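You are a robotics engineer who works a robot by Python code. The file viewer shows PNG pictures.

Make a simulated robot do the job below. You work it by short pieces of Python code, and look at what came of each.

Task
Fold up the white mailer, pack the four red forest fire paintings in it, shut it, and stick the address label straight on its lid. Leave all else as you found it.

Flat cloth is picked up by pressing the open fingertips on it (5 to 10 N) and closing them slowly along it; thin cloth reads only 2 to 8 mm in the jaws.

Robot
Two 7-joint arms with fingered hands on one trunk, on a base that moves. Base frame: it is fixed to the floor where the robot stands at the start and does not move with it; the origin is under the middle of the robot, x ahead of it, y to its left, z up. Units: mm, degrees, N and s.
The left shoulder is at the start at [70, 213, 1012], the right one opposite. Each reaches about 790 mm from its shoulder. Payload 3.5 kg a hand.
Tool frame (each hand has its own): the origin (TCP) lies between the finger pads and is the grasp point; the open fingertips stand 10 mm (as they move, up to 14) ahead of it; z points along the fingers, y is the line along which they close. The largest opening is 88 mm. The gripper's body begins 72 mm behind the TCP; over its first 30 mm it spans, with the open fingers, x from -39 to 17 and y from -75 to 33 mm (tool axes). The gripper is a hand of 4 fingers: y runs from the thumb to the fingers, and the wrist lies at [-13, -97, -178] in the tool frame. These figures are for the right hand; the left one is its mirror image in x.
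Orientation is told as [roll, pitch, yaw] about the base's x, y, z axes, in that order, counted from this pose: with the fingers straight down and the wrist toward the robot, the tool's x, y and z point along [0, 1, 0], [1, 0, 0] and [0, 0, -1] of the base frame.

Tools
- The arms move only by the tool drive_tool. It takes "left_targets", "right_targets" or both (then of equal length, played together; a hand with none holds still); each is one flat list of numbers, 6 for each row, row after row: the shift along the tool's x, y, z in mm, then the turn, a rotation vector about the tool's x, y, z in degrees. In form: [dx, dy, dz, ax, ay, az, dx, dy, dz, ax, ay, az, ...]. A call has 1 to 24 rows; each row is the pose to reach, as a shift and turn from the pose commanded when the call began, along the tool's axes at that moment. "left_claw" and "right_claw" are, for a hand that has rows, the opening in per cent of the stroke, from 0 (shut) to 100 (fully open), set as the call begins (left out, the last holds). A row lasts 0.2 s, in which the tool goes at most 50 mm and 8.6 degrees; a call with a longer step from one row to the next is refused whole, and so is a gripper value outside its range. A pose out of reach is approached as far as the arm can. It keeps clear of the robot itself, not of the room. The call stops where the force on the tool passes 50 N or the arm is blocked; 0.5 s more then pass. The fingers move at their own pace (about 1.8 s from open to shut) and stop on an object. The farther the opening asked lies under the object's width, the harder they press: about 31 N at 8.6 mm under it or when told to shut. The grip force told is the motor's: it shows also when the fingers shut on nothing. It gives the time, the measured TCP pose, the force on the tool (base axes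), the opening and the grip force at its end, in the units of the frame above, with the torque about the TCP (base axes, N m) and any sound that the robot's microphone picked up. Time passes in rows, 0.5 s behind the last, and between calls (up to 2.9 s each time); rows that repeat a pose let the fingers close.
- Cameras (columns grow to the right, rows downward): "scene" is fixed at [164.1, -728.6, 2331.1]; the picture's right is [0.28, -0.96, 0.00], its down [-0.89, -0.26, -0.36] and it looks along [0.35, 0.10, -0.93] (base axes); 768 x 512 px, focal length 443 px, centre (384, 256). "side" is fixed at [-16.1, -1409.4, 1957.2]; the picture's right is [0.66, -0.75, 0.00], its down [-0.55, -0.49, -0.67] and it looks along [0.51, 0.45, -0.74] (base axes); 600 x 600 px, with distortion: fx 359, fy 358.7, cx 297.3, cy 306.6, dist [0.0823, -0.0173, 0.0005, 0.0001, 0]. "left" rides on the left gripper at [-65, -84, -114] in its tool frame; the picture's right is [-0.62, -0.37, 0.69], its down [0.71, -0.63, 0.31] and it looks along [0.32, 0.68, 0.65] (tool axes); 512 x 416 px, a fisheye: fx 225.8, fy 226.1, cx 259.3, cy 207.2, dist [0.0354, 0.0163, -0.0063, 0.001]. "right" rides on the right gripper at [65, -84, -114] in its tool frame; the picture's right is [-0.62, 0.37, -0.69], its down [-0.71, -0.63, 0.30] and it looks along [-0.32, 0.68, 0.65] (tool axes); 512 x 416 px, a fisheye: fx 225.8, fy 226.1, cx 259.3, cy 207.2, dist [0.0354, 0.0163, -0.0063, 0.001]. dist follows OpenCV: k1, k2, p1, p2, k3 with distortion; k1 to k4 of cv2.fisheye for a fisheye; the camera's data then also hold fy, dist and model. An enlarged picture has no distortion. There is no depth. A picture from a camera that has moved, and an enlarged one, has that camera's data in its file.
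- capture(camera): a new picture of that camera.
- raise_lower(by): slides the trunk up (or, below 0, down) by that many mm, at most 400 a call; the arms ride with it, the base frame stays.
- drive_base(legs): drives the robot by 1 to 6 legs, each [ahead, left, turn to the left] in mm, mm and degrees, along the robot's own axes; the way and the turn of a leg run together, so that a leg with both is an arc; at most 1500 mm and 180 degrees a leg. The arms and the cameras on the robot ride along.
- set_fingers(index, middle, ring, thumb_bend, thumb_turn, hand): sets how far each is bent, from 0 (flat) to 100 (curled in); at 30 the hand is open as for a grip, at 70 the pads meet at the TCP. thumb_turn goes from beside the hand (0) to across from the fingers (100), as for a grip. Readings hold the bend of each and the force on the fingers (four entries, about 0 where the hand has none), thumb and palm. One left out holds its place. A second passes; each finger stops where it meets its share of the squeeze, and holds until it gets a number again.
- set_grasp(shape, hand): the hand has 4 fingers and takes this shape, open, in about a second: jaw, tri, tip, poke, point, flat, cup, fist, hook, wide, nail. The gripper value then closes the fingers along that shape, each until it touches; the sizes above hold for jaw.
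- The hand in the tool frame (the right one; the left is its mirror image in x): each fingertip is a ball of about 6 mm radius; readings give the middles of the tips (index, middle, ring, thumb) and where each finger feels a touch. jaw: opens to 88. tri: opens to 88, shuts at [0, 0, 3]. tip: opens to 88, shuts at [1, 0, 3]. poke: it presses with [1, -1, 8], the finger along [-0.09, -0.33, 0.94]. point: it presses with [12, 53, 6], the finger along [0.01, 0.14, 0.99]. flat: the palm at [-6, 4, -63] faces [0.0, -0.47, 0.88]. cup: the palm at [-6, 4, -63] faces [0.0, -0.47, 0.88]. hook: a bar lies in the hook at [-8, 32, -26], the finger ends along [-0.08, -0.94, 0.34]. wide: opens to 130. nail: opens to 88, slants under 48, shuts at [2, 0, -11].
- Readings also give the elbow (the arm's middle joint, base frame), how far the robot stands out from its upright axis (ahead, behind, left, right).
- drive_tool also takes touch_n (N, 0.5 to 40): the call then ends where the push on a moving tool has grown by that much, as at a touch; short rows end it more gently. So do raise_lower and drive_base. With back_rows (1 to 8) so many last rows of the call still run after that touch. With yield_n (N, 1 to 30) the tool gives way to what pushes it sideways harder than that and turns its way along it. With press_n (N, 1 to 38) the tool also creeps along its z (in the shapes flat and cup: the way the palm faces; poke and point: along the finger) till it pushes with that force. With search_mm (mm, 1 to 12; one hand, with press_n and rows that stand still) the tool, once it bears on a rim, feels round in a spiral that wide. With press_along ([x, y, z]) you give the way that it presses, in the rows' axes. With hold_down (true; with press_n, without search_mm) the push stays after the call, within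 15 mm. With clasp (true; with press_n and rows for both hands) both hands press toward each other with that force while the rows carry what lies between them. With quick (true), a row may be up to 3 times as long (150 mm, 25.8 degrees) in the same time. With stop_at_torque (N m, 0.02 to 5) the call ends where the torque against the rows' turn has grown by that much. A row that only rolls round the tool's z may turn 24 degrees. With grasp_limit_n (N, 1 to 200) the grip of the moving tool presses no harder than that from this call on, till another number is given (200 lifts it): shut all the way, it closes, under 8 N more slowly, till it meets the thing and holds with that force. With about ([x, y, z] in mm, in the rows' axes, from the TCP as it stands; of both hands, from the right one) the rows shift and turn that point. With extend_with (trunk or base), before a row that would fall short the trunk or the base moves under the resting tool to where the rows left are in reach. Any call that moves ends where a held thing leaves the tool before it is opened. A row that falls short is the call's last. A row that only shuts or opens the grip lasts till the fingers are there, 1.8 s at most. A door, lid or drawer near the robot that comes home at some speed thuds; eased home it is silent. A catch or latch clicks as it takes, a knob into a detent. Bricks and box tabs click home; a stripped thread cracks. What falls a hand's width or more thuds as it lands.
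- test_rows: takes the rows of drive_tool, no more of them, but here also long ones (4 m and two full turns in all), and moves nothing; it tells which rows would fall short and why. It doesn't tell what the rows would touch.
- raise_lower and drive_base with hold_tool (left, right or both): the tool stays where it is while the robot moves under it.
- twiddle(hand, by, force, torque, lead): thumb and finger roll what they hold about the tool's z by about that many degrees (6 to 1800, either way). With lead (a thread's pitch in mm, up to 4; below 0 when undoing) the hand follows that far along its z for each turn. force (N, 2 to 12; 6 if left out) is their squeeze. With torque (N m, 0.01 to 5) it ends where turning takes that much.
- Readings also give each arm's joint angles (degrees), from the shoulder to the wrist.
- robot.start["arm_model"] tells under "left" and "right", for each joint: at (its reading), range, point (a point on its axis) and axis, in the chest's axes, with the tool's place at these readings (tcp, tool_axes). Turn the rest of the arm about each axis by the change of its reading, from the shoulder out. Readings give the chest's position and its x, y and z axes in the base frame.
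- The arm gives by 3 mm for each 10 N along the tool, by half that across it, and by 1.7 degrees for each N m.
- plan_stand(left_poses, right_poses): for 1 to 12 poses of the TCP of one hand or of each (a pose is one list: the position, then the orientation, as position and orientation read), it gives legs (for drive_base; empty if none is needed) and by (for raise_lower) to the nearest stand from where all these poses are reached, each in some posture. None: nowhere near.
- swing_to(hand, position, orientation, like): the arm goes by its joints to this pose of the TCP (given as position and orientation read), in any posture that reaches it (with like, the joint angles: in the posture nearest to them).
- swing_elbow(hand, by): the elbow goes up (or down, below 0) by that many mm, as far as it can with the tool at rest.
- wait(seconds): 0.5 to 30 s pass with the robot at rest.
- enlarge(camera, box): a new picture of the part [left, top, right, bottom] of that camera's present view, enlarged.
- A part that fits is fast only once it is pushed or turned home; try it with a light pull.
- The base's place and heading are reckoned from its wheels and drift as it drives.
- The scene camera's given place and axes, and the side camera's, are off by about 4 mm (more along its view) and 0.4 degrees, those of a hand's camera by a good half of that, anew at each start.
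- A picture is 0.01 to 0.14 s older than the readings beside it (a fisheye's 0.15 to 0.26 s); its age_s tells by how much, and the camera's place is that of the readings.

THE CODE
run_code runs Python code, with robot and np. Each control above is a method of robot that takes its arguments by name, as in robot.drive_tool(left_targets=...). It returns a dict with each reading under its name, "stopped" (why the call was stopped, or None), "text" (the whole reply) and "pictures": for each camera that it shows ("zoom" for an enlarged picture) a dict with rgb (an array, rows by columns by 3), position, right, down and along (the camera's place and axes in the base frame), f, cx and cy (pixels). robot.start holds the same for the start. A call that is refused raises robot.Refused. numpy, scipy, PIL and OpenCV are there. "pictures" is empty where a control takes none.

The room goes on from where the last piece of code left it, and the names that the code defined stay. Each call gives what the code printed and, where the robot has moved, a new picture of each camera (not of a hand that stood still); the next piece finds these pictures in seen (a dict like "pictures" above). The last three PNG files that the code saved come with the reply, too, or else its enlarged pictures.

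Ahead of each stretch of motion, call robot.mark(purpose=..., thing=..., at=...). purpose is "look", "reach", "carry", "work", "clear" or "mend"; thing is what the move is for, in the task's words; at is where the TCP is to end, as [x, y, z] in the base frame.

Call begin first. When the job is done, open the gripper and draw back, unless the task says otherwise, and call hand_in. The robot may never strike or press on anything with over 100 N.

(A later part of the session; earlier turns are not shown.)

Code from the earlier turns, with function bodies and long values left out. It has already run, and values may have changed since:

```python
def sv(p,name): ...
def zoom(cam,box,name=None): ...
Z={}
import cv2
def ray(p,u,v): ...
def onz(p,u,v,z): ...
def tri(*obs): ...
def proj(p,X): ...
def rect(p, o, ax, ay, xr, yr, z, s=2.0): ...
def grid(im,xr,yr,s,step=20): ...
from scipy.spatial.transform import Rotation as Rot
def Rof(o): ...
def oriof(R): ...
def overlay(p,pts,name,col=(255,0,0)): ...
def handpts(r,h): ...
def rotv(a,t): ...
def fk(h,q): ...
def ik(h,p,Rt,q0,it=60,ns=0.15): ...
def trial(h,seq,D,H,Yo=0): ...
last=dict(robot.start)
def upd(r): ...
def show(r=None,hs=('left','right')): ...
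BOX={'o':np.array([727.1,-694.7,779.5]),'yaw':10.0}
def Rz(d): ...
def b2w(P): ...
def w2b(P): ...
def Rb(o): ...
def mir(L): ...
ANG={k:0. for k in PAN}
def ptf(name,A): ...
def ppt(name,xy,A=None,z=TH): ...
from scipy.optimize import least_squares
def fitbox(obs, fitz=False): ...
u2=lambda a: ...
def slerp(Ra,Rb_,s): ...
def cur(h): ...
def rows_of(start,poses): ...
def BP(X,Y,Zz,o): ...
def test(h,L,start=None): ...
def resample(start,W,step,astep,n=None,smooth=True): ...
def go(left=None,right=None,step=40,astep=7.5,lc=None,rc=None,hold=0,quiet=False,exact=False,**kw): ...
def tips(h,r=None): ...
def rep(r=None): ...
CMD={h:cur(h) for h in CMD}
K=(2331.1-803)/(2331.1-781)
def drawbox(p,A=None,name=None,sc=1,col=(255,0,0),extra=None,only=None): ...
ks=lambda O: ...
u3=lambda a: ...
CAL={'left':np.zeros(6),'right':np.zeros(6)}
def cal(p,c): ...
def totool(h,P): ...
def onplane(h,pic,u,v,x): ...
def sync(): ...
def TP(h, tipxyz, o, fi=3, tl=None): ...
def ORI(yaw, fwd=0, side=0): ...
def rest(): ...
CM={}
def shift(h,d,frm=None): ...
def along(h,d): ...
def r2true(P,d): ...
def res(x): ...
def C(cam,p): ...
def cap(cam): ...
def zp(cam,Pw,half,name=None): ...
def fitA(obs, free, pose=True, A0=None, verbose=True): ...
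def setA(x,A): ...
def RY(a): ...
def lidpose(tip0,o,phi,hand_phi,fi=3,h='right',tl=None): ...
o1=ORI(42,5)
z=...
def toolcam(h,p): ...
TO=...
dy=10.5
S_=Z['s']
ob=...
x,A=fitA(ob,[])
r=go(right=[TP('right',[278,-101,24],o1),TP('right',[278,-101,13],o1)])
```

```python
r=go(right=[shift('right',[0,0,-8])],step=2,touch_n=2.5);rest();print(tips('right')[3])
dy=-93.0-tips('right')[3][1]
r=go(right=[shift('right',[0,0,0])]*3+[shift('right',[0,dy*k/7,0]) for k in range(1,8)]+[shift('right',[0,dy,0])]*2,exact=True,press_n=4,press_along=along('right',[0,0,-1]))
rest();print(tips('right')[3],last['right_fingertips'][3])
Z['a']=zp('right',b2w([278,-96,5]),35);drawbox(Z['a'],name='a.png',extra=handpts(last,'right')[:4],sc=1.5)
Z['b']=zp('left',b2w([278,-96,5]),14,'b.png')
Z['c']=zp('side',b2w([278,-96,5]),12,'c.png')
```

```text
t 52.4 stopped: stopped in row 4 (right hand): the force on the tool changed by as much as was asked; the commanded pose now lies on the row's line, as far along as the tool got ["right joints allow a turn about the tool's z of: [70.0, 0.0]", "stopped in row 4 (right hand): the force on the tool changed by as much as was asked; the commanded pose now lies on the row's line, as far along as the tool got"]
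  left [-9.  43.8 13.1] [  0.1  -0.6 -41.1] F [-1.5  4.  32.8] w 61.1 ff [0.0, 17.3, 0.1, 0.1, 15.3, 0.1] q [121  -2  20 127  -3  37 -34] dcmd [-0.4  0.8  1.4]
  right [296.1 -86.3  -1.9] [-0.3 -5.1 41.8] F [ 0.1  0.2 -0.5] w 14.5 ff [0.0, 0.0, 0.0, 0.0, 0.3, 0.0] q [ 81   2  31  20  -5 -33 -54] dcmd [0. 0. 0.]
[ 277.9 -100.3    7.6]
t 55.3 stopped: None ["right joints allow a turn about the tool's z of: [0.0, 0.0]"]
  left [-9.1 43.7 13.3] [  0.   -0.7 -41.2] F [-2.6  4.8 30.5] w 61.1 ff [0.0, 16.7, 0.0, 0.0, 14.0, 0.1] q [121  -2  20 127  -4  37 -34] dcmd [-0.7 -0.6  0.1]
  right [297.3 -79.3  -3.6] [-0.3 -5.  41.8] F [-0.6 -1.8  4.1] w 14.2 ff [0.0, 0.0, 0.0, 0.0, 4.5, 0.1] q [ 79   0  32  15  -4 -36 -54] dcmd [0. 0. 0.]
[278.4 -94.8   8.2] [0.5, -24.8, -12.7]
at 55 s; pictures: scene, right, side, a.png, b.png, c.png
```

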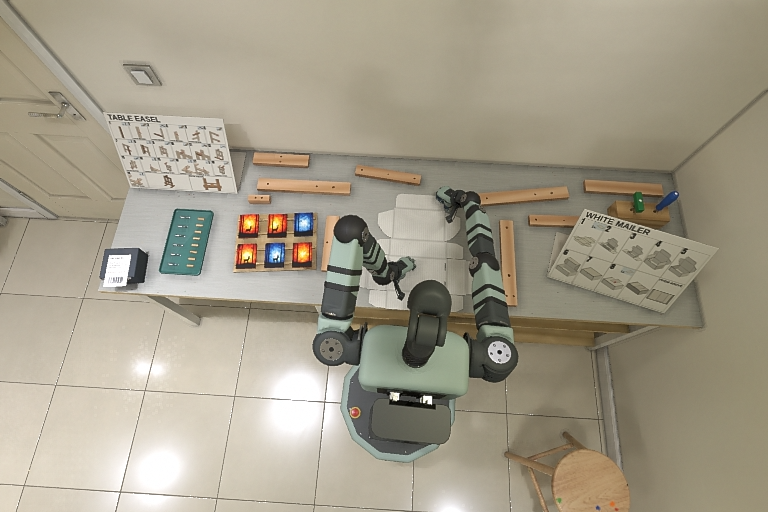

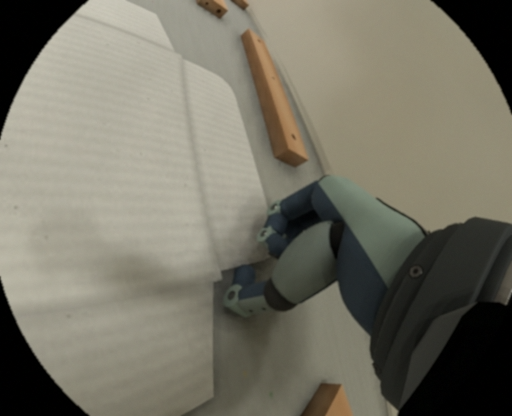

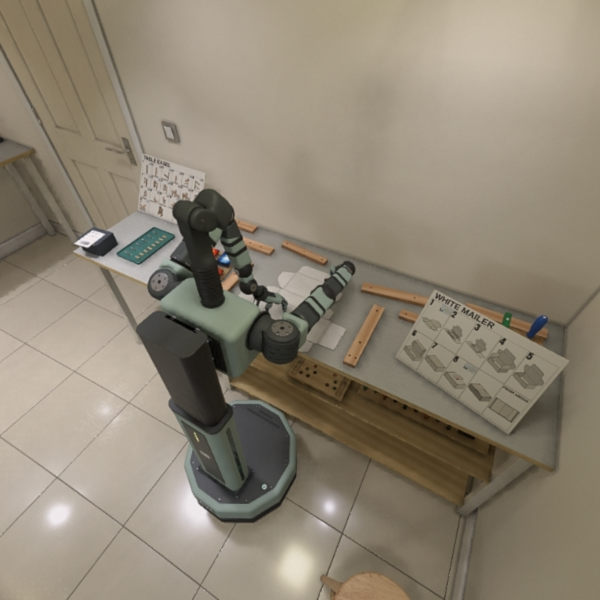

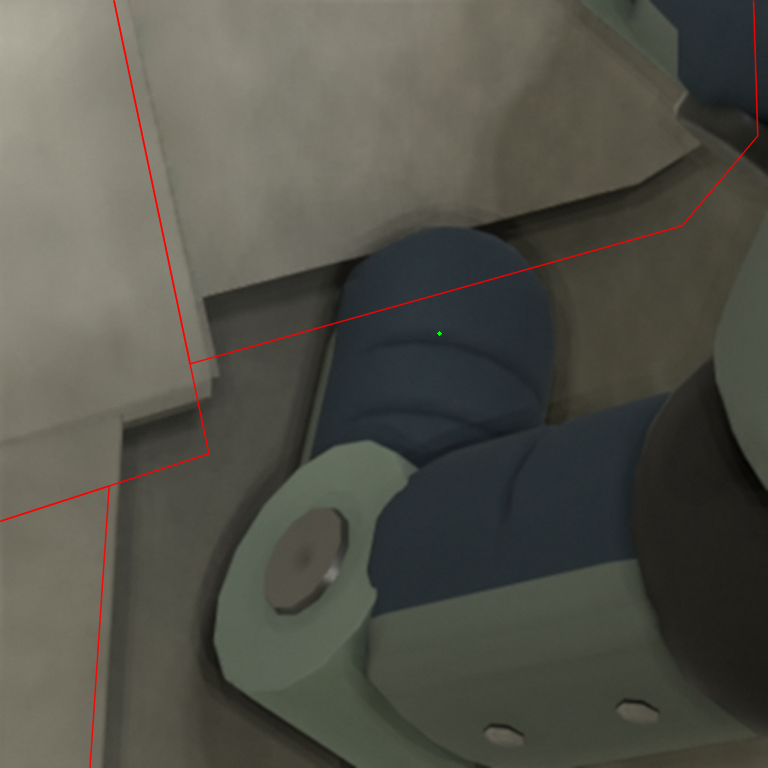

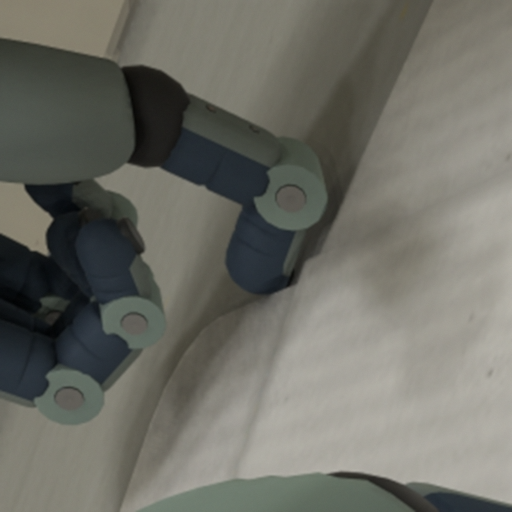

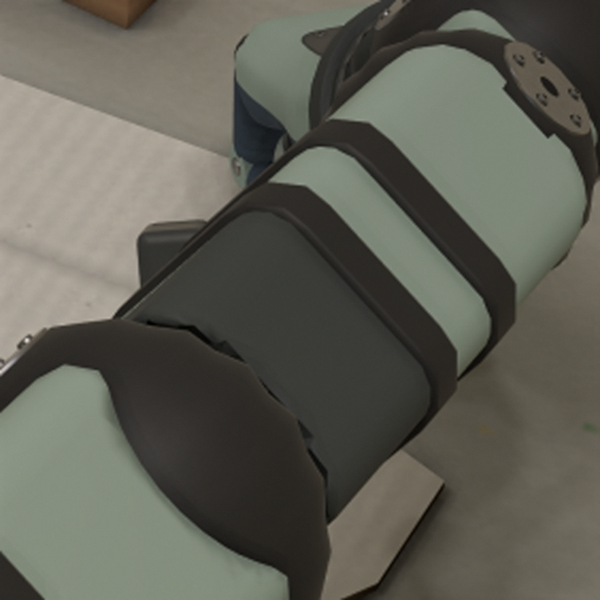

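```python
Z['s']=zp('scene',b2w([100,0,0]),62);drawbox(Z['s'],name='a.png',sc=2,extra=np.vstack([handpts(last,'right')[:4],handpts(last,'left')[:4]]))
r=upd(robot.wait(seconds=0.5));rep(r);print(r['right_torque'],r['left_torque'])
```

```text
t 55.8 stopped: None []
  left [-9.4 43.8 13.1] [ -0.1  -0.6 -41.2] F [-1.3  3.9 32.2] w 60.6 ff [0.0, 14.5, 0.0, 0.0, 17.0, 0.0] q [120  -2  20 126  -4  37 -34] dcmd [-0.5 -1.2 -0.2]
  right [297.4 -79.2  -3.5] [-0.3 -5.1 41.8] F [-0.7 -1.6  3.6] w 14.3 ff [0.0, 0.1, 0.1, 0.1, 4.8, 0.0] q [ 77  -1  35  11  -1 -38 -58] dcmd [-0.6 -1.2 -1.2]
[-0.09, 0.08, 0.05] [0.16, 0.18, -0.33]
at 56 s; pictures: scene, side, a.png
```

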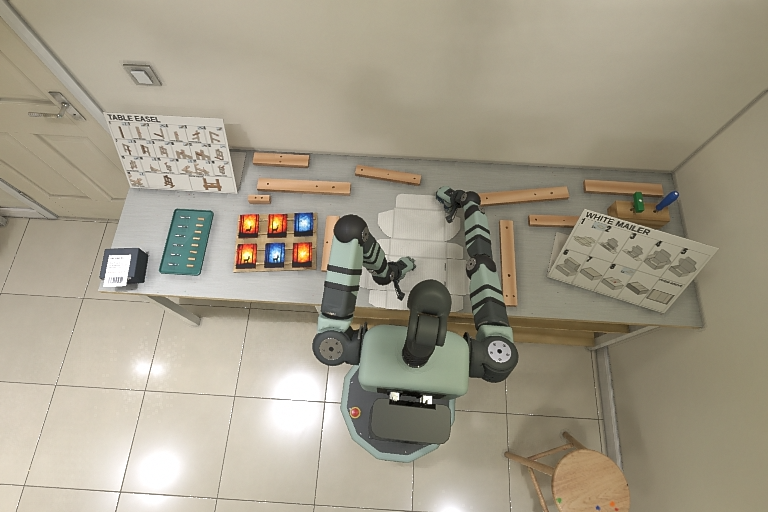

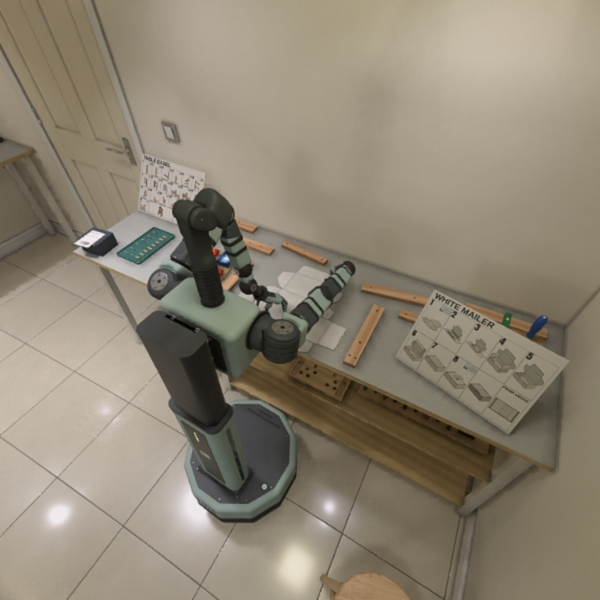

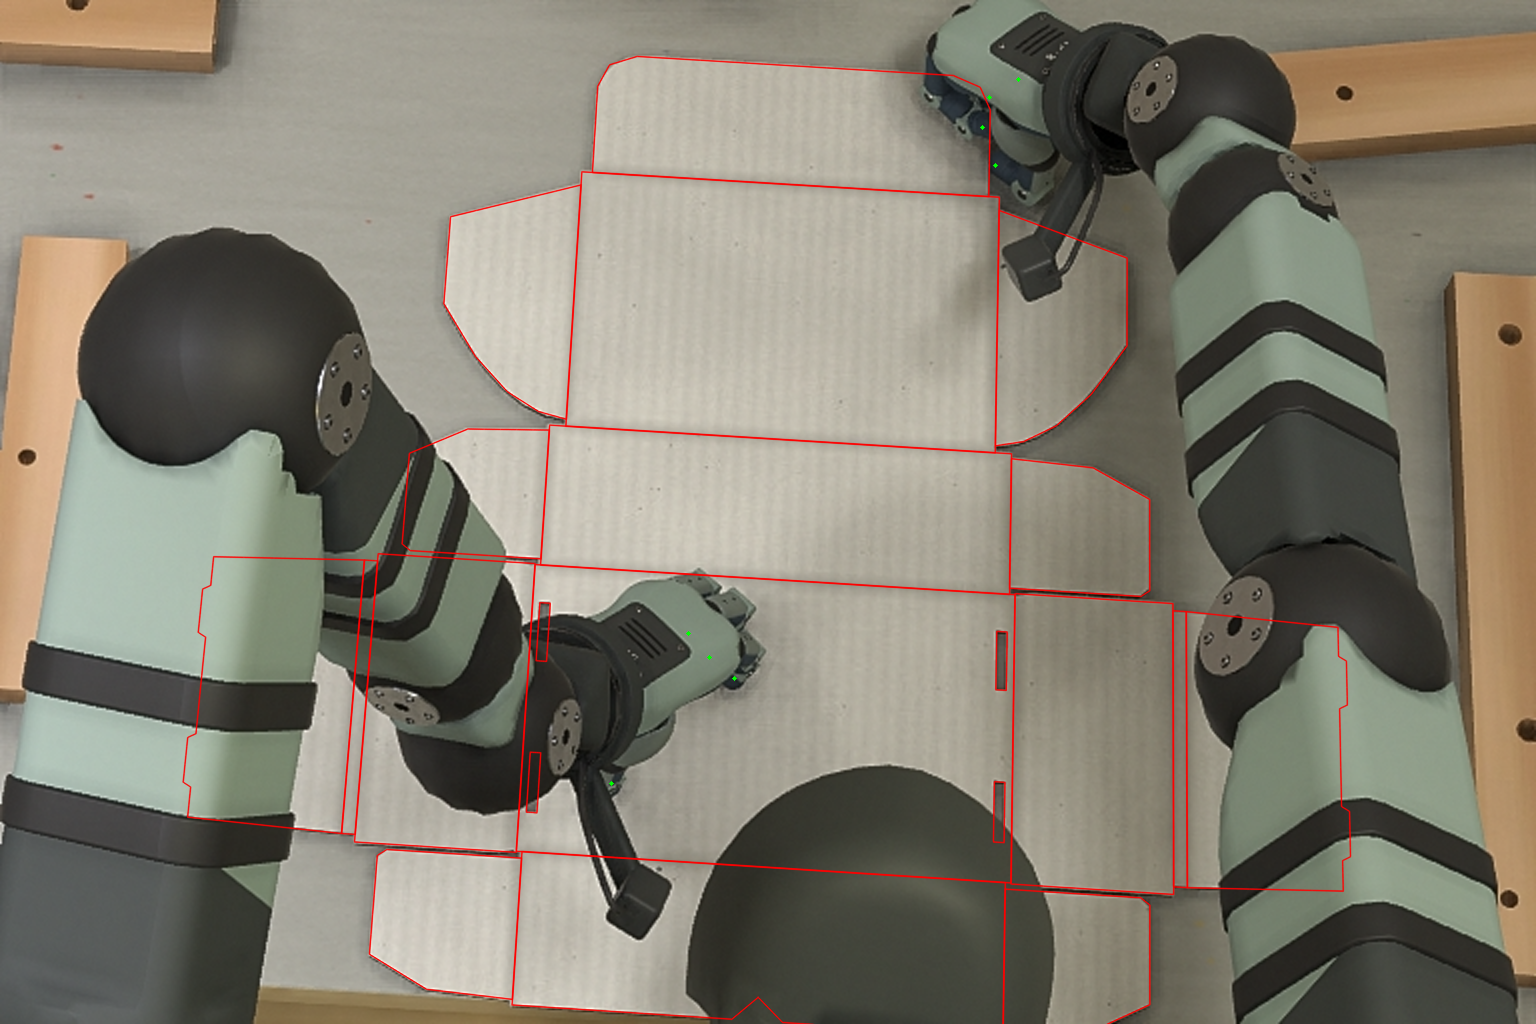

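```python
rest()
r=go(right=[shift('right',[0,d,0]) for d in (1,2,3,4,4.5,4.5,4.5)],exact=True,press_n=3.5,press_along=along('right',[0,0,-1]))
rest();print(tips('right')[3],last['right_fingertips'][3])
Z['a']=zp('right',b2w([278,-96,5]),35);drawbox(Z['a'],name='a.png',extra=handpts(last,'right')[:4],sc=1.5)
Z['b']=zp('left',b2w([278,-96,5]),14,'b.png')
```

```text
t 57.6 stopped: None ["right joints allow a turn about the tool's z of: [0.0, 0.0]"]
  left [-10.   43.6  11.7] [  0.   -0.7 -41. ] F [-1.3  4.5 31.3] w 60.5 ff [0.0, 16.4, 0.0, 0.1, 15.0, 0.1] q [120  -2  20 126  -4  38 -34] dcmd [-0.  -0.2 -0.2]
  right [298.6 -79.4  -3.9] [-0.3 -5.  41.7] F [-0.2 -6.   3.3] w 14.5 ff [0.0, 0.0, 0.0, 0.0, 6.4, 0.1] q [ 76  -2  34  10  -1 -38 -57] dcmd [0. 0. 0.]
[279.3 -94.3   6.8] [-1.2, -25.1, -12.6]
at 58 s; pictures: scene, side, a.png, b.png
```

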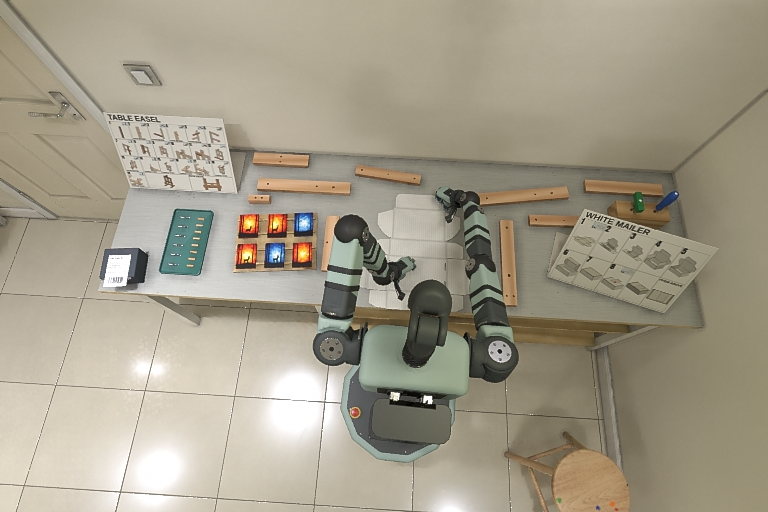

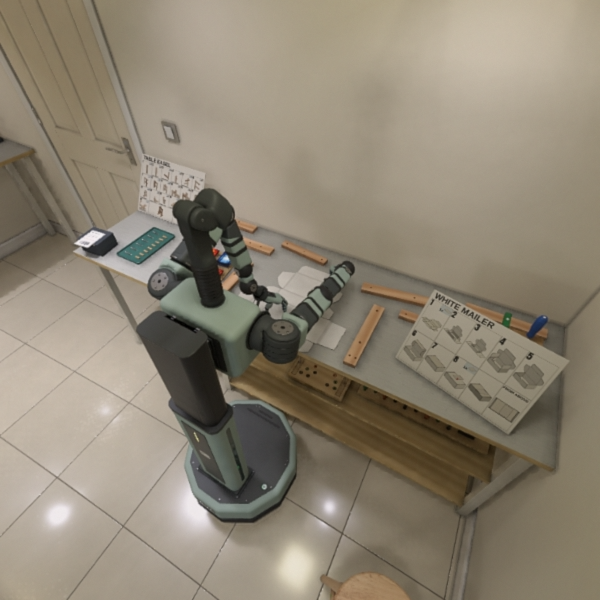

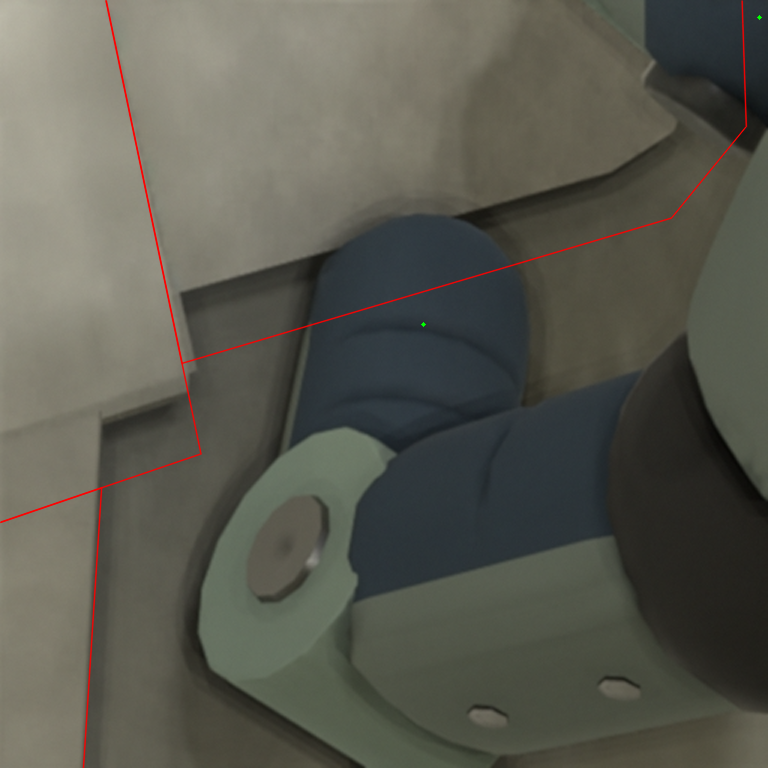

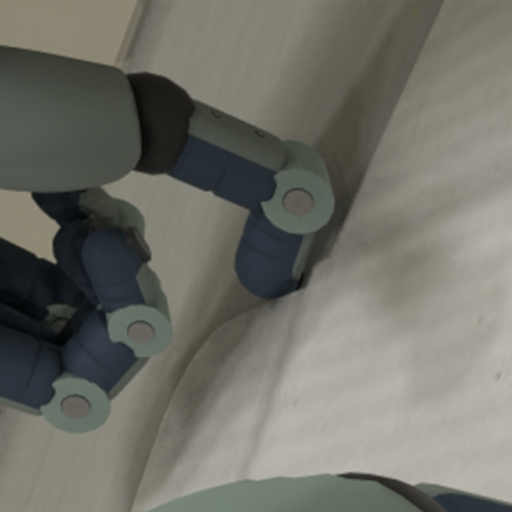

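```python
def rot_about(pose,pt,axis,deg):
    p,R=pose;c=b2w(pt);Q=rotv(Rz(BOX['yaw'])@np.array(axis,float),np.radians(deg));return c+Q@(p-c),Q@R
robot.mark(purpose='work',thing='white mailer',at=rot_about(CMD['right'],[67.1,0,1],[0,-1,0],55)[0].tolist())
W=[rot_about(CMD['right'],[67.1,0,1],[0,-1,0],a) for a in (.25,.5,.9,1.3,1.8,2.4,3,3.8,4.6,5.4,6.2,7,8)]
r=go(right=W,exact=True,press_n=5.5,press_along=along('right',[0,1,0]))
rest();print(tips('right')[3],last['right_fingertips'][3])
Z['a']=zp('right',handpts(last,'right')[3],35,'a.png')
Z['b']=zp('left',handpts(last,'right')[3],14,'b.png')
```

```text
t 60.3 stopped: None ['right hand out of reach, approached as far as the arm can: row 11 (row 11: joint 4 at its end (1 is at the shoulder); short by 0.0 mm and 0.0 degrees)', "right joints allow a turn about the tool's z of: [0.0, 0.0]"]
  left [-7.9 43.5 12.3] [  0.1  -0.6 -40.5] F [-2.4  4.  31. ] w 60.5 ff [0.1, 17.3, 0.0, 0.0, 13.4, 0.0] q [121  -2  20 127  -3  38 -33] dcmd [ 0.8 -0.9  0.3]
  right [298.5 -70.8  18.5] [-3.7 -9.6 42.6] F [ 1.2 -2.9  0.1] w 15.6 ff [0.0, 0.0, 0.0, 0.0, 3.1, 0.1] q [ 76  -1 -30   0 -42 -13  10] dcmd [0. 0. 0.]
[279.1 -87.7  26.2] [-0.9, -25.2, -11.3]
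at 60 s; pictures: scene, right, side, a.png, b.png
```

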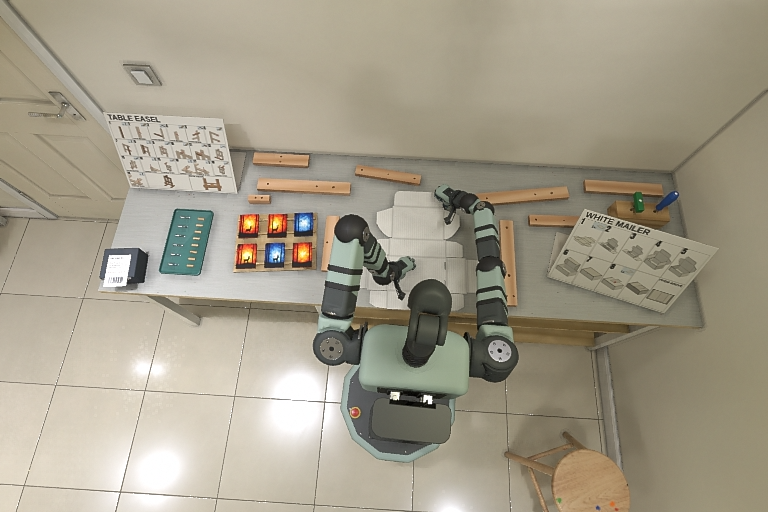

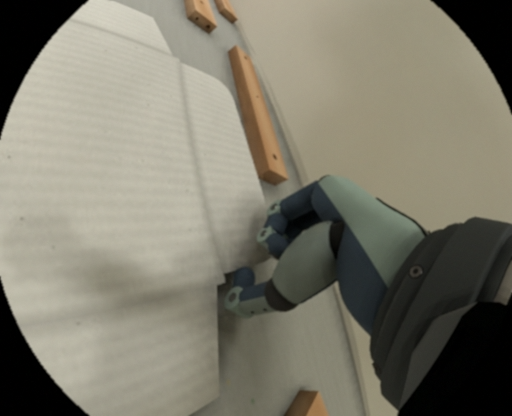

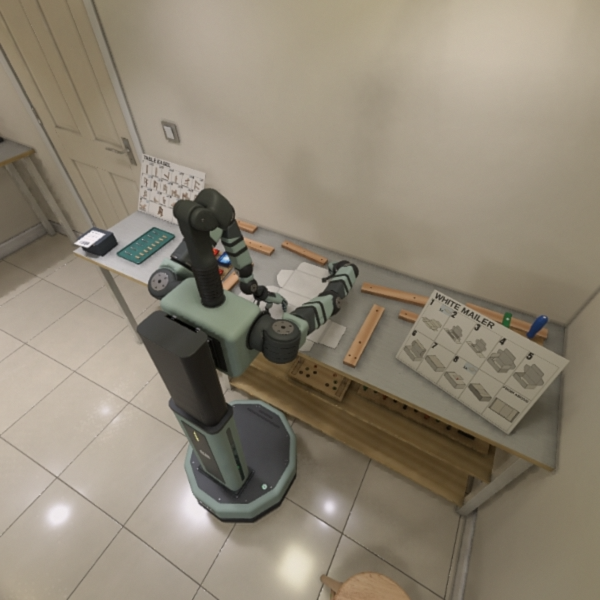

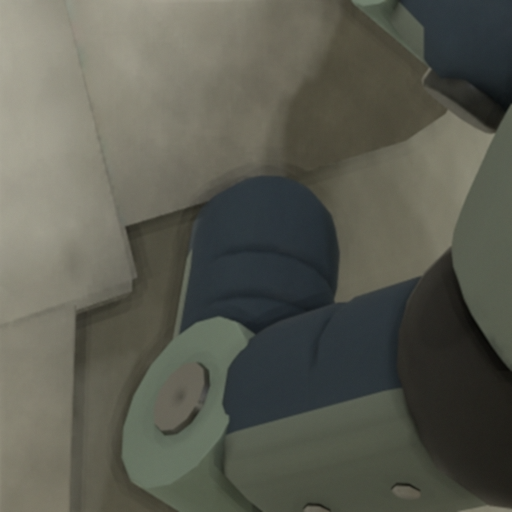

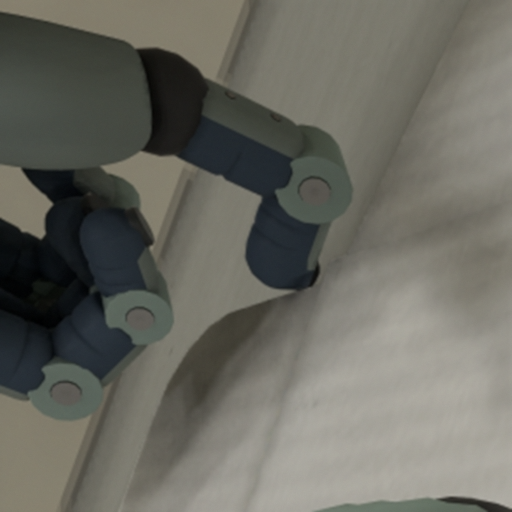

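```python
for L in ([1,2,3,4,6,8,12,20,35,50],[10,50]):
    test('right',[rot_about(CMD['right'],[67.1,0,1],[0,-1,0],a) for a in L])
def arcpose(a,f):
    p,R=CMD['right'];tl=np.array(last['right_fingertips'][3])+[0,3,6];n=p+R@tl
    n2,_=rot_about((n,R),[67.1,0,1],[0,-1,0],a);_,R2=rot_about((n,R),[67.1,0,1],[0,-1,0],a*f);return n2-R2@tl,R2
for f in (0,.5): test('right',[arcpose(a,f) for a in (1,2,3,4,6,8,12,20)])
print(last['right_elbow'],last['trunk travel left (down, up)'])
```

```text
right right hand would fall short: row 1, 2, 3, 4, 5, 6, 7, 8, 9, 10 (row 1: joint 4 at its end (1 is at the shoulder); short by 4.0 mm and 1.0 degrees; another posture of the arm reaches the last pose; with extend_with the robot looks for a place from which the rows are in reach)
right right hand would fall short: row 1, 2 (row 1: joint 4 at its end (1 is at the shoulder); short by 41.0 mm and 10.0 degrees; another posture of the arm reaches the last pose; with extend_with the robot looks for a place from which the rows are in reach)
right right hand would fall short: row 2, 3, 4, 5, 6, 7, 8 (row 2: joint 4 at its end (1 is at the shoulder); short by 3.0 mm and 1.0 degrees; another posture of the arm reaches the last pose; with extend_with the robot looks for a place from which the rows are in reach)
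right right hand would fall short: row 1, 2, 3, 4, 5, 6, 7, 8 (row 1: joint 4 at its end (1 is at the shoulder); short by 3.0 mm and 1.0 degrees; another posture of the arm reaches the last pose; with extend_with the robot looks for a place from which the rows are in reach)
[692.6, -943.8, 1049.0] [-707.0, 133.0]
at 60 s; pictures: scene, side
```

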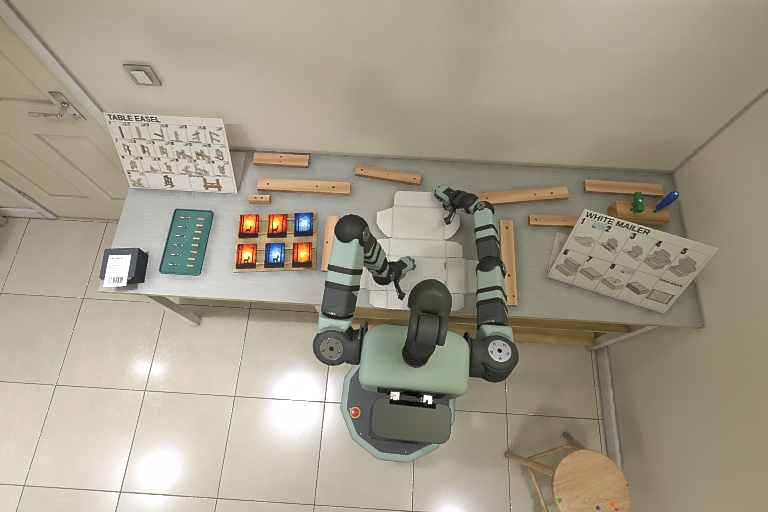

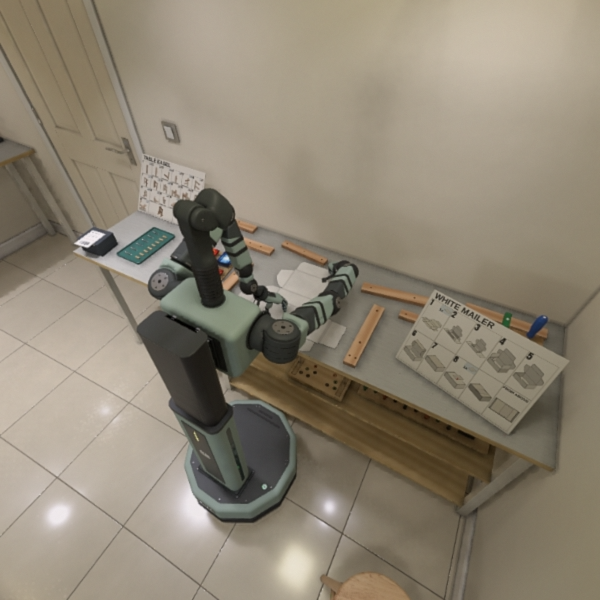

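```python
def jac(h,q):
    t,R,pts,axs=fk(h,q);return t,R,pts,np.vstack([np.cross(axs,t-pts).T,200*axs.T])
def manifold(h,q0,sgn,n=60,ds=6):
    q=np.array(q0,float);t0,R0_,_,_=jac(h,q);prev=None;out=[]
    for i in range(n):
        t,R,pts,J=jac(h,q);U,S,Vt=np.linalg.svd(J);v=Vt[-1]
        if prev is None: v=v*np.sign(v[2])*sgn
        elif v@prev<0:v=-v
        prev=v;out.append((q.copy(),pts[3].copy(),S[-1]));q=q+ds*v
        for k in range(6):
            t,R,pts,J=jac(h,q);e=np.r_[t0-t,200*Rot.from_matrix(R0_@R.T).as_rotvec()];q=q+np.degrees(np.linalg.pinv(J,1e-5)@e)
    return out
q=last['right_joint angles'];print(q)
for sg in (1,-1):
    print(sg)
    for qq,e,s in manifold('right',q,sg,70)[::4]: print(np.round(qq),e,round(s,1))
```

```text
[75.7, -1.3, -30.4, 0.5, -42.4, -12.6, 10.0]
1
[ 76.  -1. -30.   0. -42. -13.  10.] [ 348.2 -219.1  -95.8] 18.5
[ 72.  -0. -15.  -4. -39. -24.  -2.] [ 340.4 -215.9 -116.1] 27.8
[ 68.  -2.   0.  -9. -32. -34. -15.] [ 331.9 -203.  -134.1] 36.8
[ 66.  -4.  14. -14. -24. -42. -30.] [ 324.4 -182.4 -145.3] 44.4
[ 65.  -8.  26. -17. -13. -47. -46.] [ 320.  -159.  -146.5] 49.5
[ 66. -11.  37. -18.  -1. -48. -63.] [ 319.9 -138.3 -137.6] 51.3
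[ 68. -13.  49. -17.  12. -47. -80.] [ 324.4 -124.6 -120.5] 49.5
[ 72. -13.  61. -14.  22. -43. -95.] [ 332.2 -120.6  -98.9] 44.6
[  75.  -11.   75.  -10.   31.  -35. -110.] [ 341.3 -127.   -77.5] 37.4
[  77.   -8.   90.   -5.   38.  -26. -123.] [ 349.6 -142.2  -61.2] 28.7
[  78.   -4.  106.   -0.   42.  -15. -135.] [ 355.4 -162.2  -53.2] 19.7
[  76.   -1.  123.    4.   44.   -3. -147.] [ 357.9 -181.4  -53.7] 11.3
[  75.   -0.  139.    4.   44.    8. -160.] [ 358.5 -190.8  -54.7] 9.3
[  76.   -1.  155.   -1.   41.   16. -175.] [ 360.1 -192.   -46.5] 16.7
[  77.   -2.  170.   -7.   35.   22. -190.] [ 361.9 -196.3  -35.5] 26.0
[  79.   -2.  185.  -13.   26.   26. -206.] [ 363.1 -205.1  -26.9] 34.7
[  80.   -1.  199.  -16.   16.   29. -221.] [ 363.4 -216.3  -23.1] 41.7
[  80.    0.  213.  -18.    5.   30. -237.] [ 362.9 -227.3  -25. ] 45.4
-1
[ 76.  -1. -30.   0. -42. -13.  10.] [ 348.2 -219.1  -95.8] 18.5
[ 78.  -3. -47.   4. -44.  -1.  22.] [ 353.5 -214.6  -79. ] 10.6
[ 78.  -4. -64.   3. -44.   9.  35.] [ 355.4 -213.8  -71.9] 10.6
[ 77.  -3. -79.  -3. -40.  17.  50.] [ 356.  -222.6  -68.6] 18.4
[ 77.  -2. -94.  -9. -34.  22.  65.] [ 357.1 -232.2  -61.4] 27.4
[  78.   -0. -109.  -13.  -25.   26.   81.] [ 358.7 -238.   -50.7] 35.8
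[  79.    1. -123.  -17.  -14.   29.   97.] [ 360.5 -238.4  -39.1] 42.3
[  80.    1. -137.  -18.   -3.   30.  112.] [ 362.1 -233.4  -29.4] 45.6
[  80.   -0. -151.  -18.    9.   30.  128.] [ 363.1 -224.   -23.8] 44.6
[  80.   -1. -165.  -15.   20.   28.  144.] [ 363.4 -212.7  -23.7] 39.8
[  79.   -2. -180.  -11.   29.   25.  159.] [ 362.8 -202.   -29.2] 32.1
[  77.   -2. -194.   -6.   37.   20.  175.] [ 361.3 -194.5  -38.8] 23.1
[  75.   -1. -210.    1.   42.   13.  190.] [ 359.5 -191.6  -49.6] 14.0
[  75.   -0. -226.    5.   44.    5.  204.] [ 358.3 -189.5  -55.4] 8.6
[  77.   -2. -243.    3.   44.   -6.  217.] [ 357.5 -175.9  -52.8] 13.7
[  78.   -5. -259.   -2.   41.  -18.  228.] [ 353.9 -155.8  -54.6] 22.5
[  77.   -9. -274.   -7.   36.  -29.  241.] [ 347.3 -136.7  -65.4] 31.5
[  74.  -12. -289.  -11.   29.  -38.  254.] [ 338.5 -123.9  -83.8] 39.8
at 60 s; pictures: none, as the robot has not moved
```

```python
q0=np.array(last['right_joint angles']);q0[3]=1.0
CA=np.array(last['chest axes']).T;CP=np.array(last['chest position'])
tl=np.array(last['right_fingertips'][3])+[0,3,6]
def nailb(q):
    t,R,_,_=fk('right',q);return w2b(CP+CA@(t+R@tl)),CA@R
n0,Rn0=nailb(q0);print(n0,tips('right')[3])
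def ikfix(h,p,Rt,q):
    q=np.array(q,float)
    for k in range(40):
        t,R,pts,J=jac(h,q);e=np.r_[p-t,200*Rot.from_matrix(Rt@R.T).as_rotvec()];J[:,2]=0
        q=q+np.degrees(np.linalg.pinv(J,1e-4)@e)*.7
    return q,np.linalg.norm(e)
t,R,_,_=fk('right',q0);P0=(CP+CA@t,CA@R)
for a in (0,1,2,3):
  for q3 in (-45,-38,-30,-22):
    p,R=rot_about(P0,[67.1,0,1],[0,-1,0],a)
    q,e=ikfix('right',CA.T@(p-CP),CA.T@R,[85,0,q3,25,-42,-8,5])
    D=np.array([nailb(q0+(q-q0)*s)[0]-n0 for s in np.linspace(0,1,5)])
    print(a,q3,np.round(q),round(e,2),D[1:].round(1).tolist())
```

```text
[279.4 -88.   18.3] [279.1 -87.7  26.2]
0 -45 [ 83.  -8. -45.  18. -44.   3.  16.] 0.0 [[-1.1, 4.3, -3.0], [-1.6, 5.5, -4.2], [-1.2, 4.0, -3.3], [-0.0, -0.0, -0.0]]
0 -38 [ 84.  -8. -38.  21. -43.  -0.  10.] 0.0 [[0.0, 3.0, -1.8], [-0.0, 3.9, -2.5], [-0.1, 2.9, -1.9], [-0.0, -0.0, -0.0]]
0 -30 [ 85.  -7. -30.  24. -41.  -4.   2.] 0.0 [[1.9, 0.6, -0.3], [2.5, 0.8, -0.4], [1.9, 0.7, -0.3], [-0.0, -0.0, -0.0]]
0 -22 [ 87.  -6. -22.  27. -38.  -7.  -5.] 0.0 [[4.3, -2.8, 1.2], [5.8, -3.7, 1.6], [4.3, -2.7, 1.1], [-0.0, -0.0, -0.0]]
1 -45 [ 86. -11. -45.  26. -44.   7.  13.] 0.0 [[-1.2, 6.6, -3.7], [-1.9, 8.6, -4.6], [-1.6, 6.2, -2.3], [-0.3, -0.0, 3.7]]
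1 -38 [ 87. -10. -38.  28. -43.   3.   7.] 0.0 [[0.5, 4.4, -1.7], [0.5, 5.8, -1.8], [0.2, 4.3, -0.0], [-0.3, -0.0, 3.7]]
1 -30 [ 88.  -9. -30.  30. -41.  -0.   0.] 0.0 [[2.8, 1.2, 0.4], [3.7, 1.6, 1.1], [2.6, 1.3, 2.2], [-0.3, -0.0, 3.7]]
1 -22 [ 89.  -7. -22.  32. -38.  -4.  -7.] 0.0 [[5.5, -2.9, 2.3], [7.3, -3.8, 3.6], [5.3, -2.8, 4.0], [-0.3, -0.0, 3.7]]
2 -45 [ 87. -13. -45.  32. -44.  10.  11.] 0.0 [[-1.2, 8.2, -3.9], [-1.9, 10.7, -4.4], [-1.8, 7.8, -0.8], [-0.7, -0.0, 7.4]]
2 -38 [ 89. -11. -38.  33. -43.   6.   5.] 0.0 [[0.9, 5.5, -1.4], [1.0, 7.3, -0.8], [0.4, 5.5, 2.1], [-0.7, -0.0, 7.4]]
2 -30 [ 90. -10. -30.  34. -40.   2.  -1.] 0.0 [[3.6, 1.7, 1.1], [4.6, 2.4, 2.7], [3.2, 1.9, 4.8], [-0.7, -0.0, 7.4]]
2 -22 [ 91.  -8. -22.  36. -38.  -1.  -8.] 0.0 [[6.5, -2.9, 3.3], [8.5, -3.8, 5.6], [6.1, -2.7, 6.9], [-0.7, -0.0, 7.4]]
3 -45 [ 89. -14. -45.  36. -44.  12.   9.] 0.0 [[-1.1, 9.6, -3.9], [-1.9, 12.5, -3.8], [-2.0, 9.1, 0.9], [-1.2, -0.0, 11.1]]
3 -38 [ 90. -13. -38.  37. -42.   8.   4.] 0.0 [[1.4, 6.5, -1.0], [1.5, 8.7, 0.3], [0.6, 6.5, 4.2], [-1.2, -0.0, 11.1]]
3 -30 [ 92. -11. -30.  38. -40.   4.  -3.] 0.0 [[4.3, 2.3, 1.9], [5.5, 3.2, 4.3], [3.6, 2.6, 7.4], [-1.2, -0.0, 11.1]]
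3 -22 [ 93.  -9. -22.  39. -37.   1. -10.] 0.0 [[7.4, -2.8, 4.3], [9.7, -3.6, 7.5], [6.8, -2.5, 9.7], [-1.2, -0.0, 11.1]]
at 60 s; pictures: none, as the robot has not moved
```

```python
p=np.array(r['right_position'])*.5+.5*cur('right')[0]+Rz(BOX['yaw'])@np.array([0,2.5,0.3]);o=(np.array(r['right_orientation'])+np.array(last['right_orientation']))/2
robot.mark(purpose='mend',thing='white mailer',at=p.tolist())
try:
    r=upd(robot.swing_to(hand='right',position=p.tolist(),orientation=o.tolist(),like=[85,-7,-30,24,-41,-4,2]));rest();rep(r)
except robot.Refused as e: print('refused',e)
print(tips('right')[3])
Z['a']=zp('right',handpts(last,'right')[3],35,'a.png')
Z['b']=zp('left',handpts(last,'right')[3],14,'b.png')
```

```text
t 61.6 stopped: None []
  left [-9.3 43.9 12.7] [  0.3  -0.8 -40.4] F [-1.3  3.9 31.4] w 61.0 ff [0.1, 17.0, 0.0, 0.0, 14.5, 0.0] q [120  -2  20 126  -3  38 -33] dcmd [0. 0. 0.]
  right [299.2 -66.5  19.2] [-3.6 -9.3 42.7] F [ 0.2 -0.5 -0.4] w 14.7 ff [0.0, 0.0, 0.1, 0.0, 0.0, 0.0] q [ 84  -7 -31  22 -41  -4   4] dcmd [0. 0. 0.]
[278.1 -82.5  26.4]
at 62 s; pictures: scene, right, side, a.png, b.png
```

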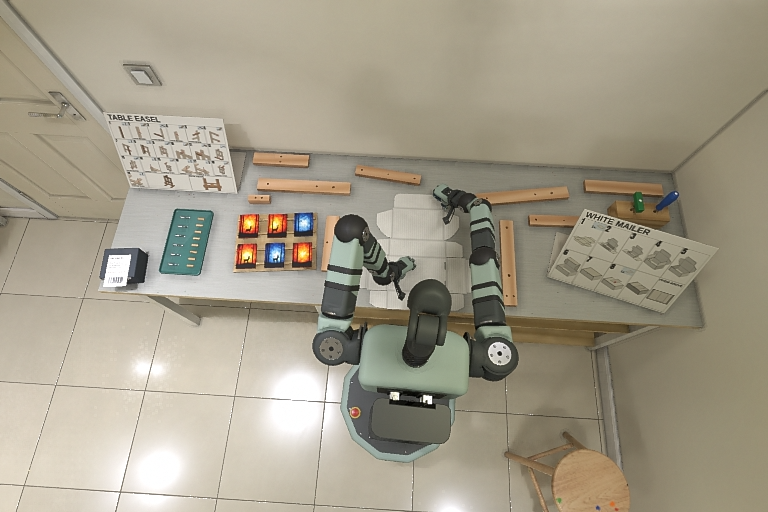

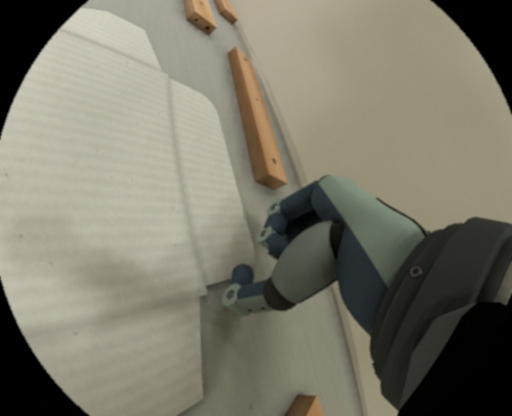

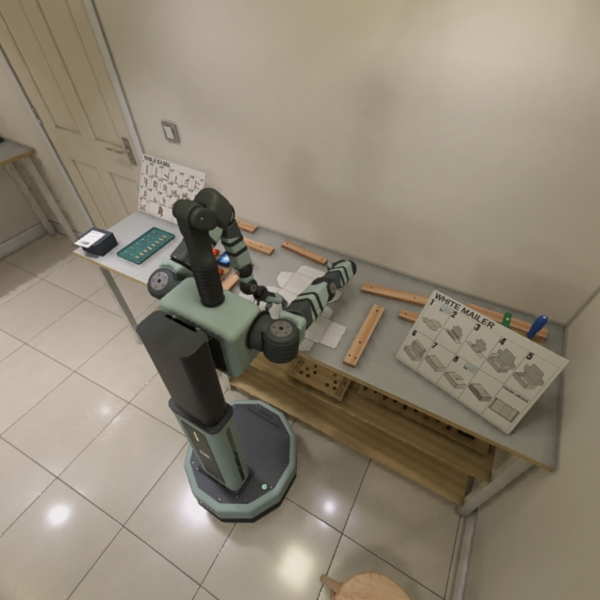

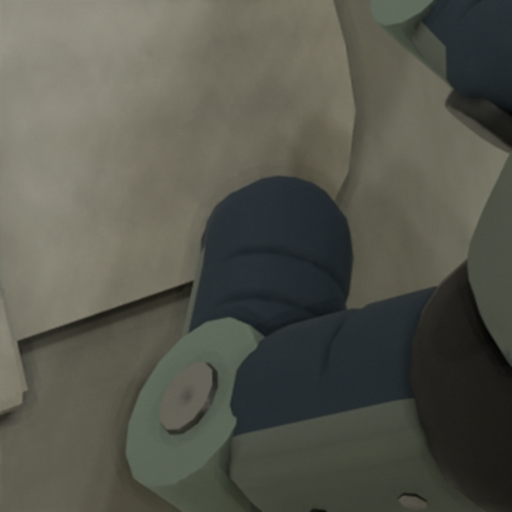

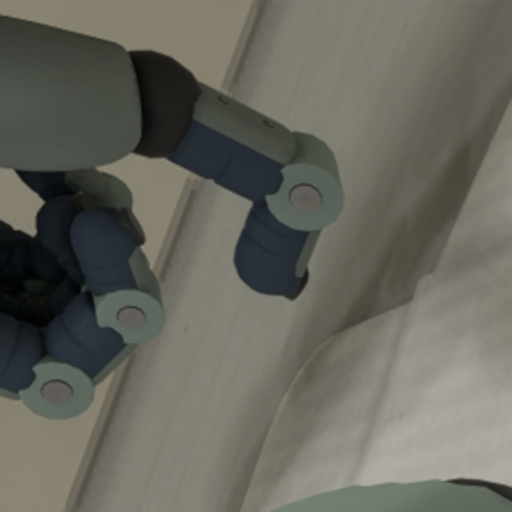

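```python
Z['s']=zp('scene',b2w([100,0,0]),62)
def autofit(pics,free=(),A0=None,edges=None,rng=(10,6,3),pose=True,verbose=True):
    # fit pose and angles to the outer edges; edges: list of (panel,(x0,y0),(x1,y1)) in unscaled flat coords
    A=dict(A0 or ANG);x=np.r_[BOX['o'][:2],BOX['yaw'],[A[k] for k in free]];x0=x.copy()
    G=[cv2.GaussianBlur(p['rgb'].astype(np.float32).mean(2),(0,0),1.0) for p in pics]
    from scipy.ndimage import map_coordinates
    def pts(x,p,e,n=8):
        B=dict(A);B.update(dict(zip(free,x[3:])));xy=np.linspace(e[1],e[2],n+2)[1:-1]*K
        return proj(p,ppt(e[0],xy,B)@Rz(x[2]).T+[x[0],x[1],BOX['o'][2]])
    for R_ in rng:
        M=[]
        for p,g in zip(pics,G):
            for e in edges:
                uv=pts(x,p,e);d=uv[-1]-uv[0];n=np.array([-d[1],d[0]])/np.linalg.norm(d);s=np.arange(-R_,R_+.01,.25)
                pr=np.array([map_coordinates(g,[v+s*n[1],u+s*n[0]],order=1,mode='nearest') for u,v in uv]);gr=np.abs(np.gradient(pr,axis=1))
                k=gr.argmax(1);ok=gr.max(1)>.6
                M.append((p,e,uv+s[k][:,None]*n,n,ok))
        f=lambda x:np.r_[np.concatenate([((pts(x,p,e)-t)@n)*ok for p,e,t,n,ok in M]),(0.02 if pose else 100)*(x-x0)[:3],0.005*(x-x0)[3:]]
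        s_=least_squares(f,x,loss='cauchy',f_scale=.7);x=s_.x
    A.update(dict(zip(free,x[3:])))
    if verbose: print('pose',x[:3],{k:round(float(A[k]),1) for k in free},'inliers',(np.abs(s_.fun)<1).mean().round(2))
    return x[:3],A
E_flat=[('tuck',(333.5,-70),(333.5,70)),('tuck',(272,94),(315,94)),('wingL',(196,159.5),(241.5,159.5)),('wingL',(241.5,159.5),(262.5,99)),('wingR',(196,-159.5),(241.5,-159.5)),('beR',(74,-170),(119,-170)),('beR',(133,-144),(135,-110)),('feR',(-74,-170),(-119,-170)),('feL',(-74,170),(-119,170)),('feL',(-133,144),(-135,110))]
x,A=autofit([Z['s']],edges=E_flat);setA(x,A);drawbox(Z['s'],name='a.png',sc=2)
o1=ORI(42,5)
robot.mark(purpose='reach',thing='white mailer',at=TP('right',[208,-166,7],o1)[0].tolist())
r=go(right=[TP('right',[240,-150,28],o1),TP('right',[208,-167,22],o1),TP('right',[208,-167,13],o1)],step=30);rest();print(tips('right')[3])
r=go(right=[shift('right',[0,0,-10])],step=2,touch_n=2.5);rest();print(tips('right')[3])
Z['a']=zp('right',handpts(last,'right')[3],60);drawbox(Z['a'],name='b.png',extra=handpts(last,'right')[:4],sc=1.5)
```

```text
pose [ 712.5 -724.9   13.2] {} inliers 1.0
t 63.4 stopped: None ["right joints allow a turn about the tool's z of: [60.0, -10.0]"]
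  left [-9.3 43.4 12.1] [  0.1  -0.7 -41.4] F [-1.4  1.4 30.6] w 59.6 ff [0.0, 16.1, 0.0, 0.0, 14.5, 0.1] q [120  -2  20 126  -3  38 -32] dcmd [ 1.2 -0.7 -0.6]
  right [ 226.4 -152.1    3.2] [-0.2 -5.3 41.6] F [0.8 0.4 0.4] w 14.7 ff [0.1, 0.0, 0.0, 0.0, 0.0, 0.0] q [ 95  -7 -36  53 -53   8 -11] dcmd [-1.9 -1.  -0.5]
[ 206.8 -165.2   11.8]
t 65.0 stopped: stopped in row 5 (right hand): the force on the tool changed by as much as was asked; the commanded pose now lies on the row's line, as far along as the tool got ["right joints allow a turn about the tool's z of: [70.0, -10.0]", "stopped in row 5 (right hand): the force on the tool changed by as much as was asked; the commanded pose now lies on the row's line, as far along as the tool got"]
  left [-8.9 43.4 12.4] [  0.1  -0.8 -41.2] F [-1.4  3.2 30.4] w 61.2 ff [0.0, 16.9, 0.1, 0.0, 13.9, 0.1] q [120  -2  20 126  -2  38 -32] dcmd [ 0.9 -0.9  0.8]
  right [ 226.1 -151.1   -2.4] [-0.3 -5.3 41.6] F [ 1.1 -0.3  0.3] w 14.3 ff [0.0, 0.0, 0.1, 0.0, 0.1, 0.0] q [ 94  -7 -35  52 -52   8 -11] dcmd [0. 0. 0.]
[ 207.7 -164.7    7.2]
at 65 s; pictures: scene, right, side, a.png, b.png
```

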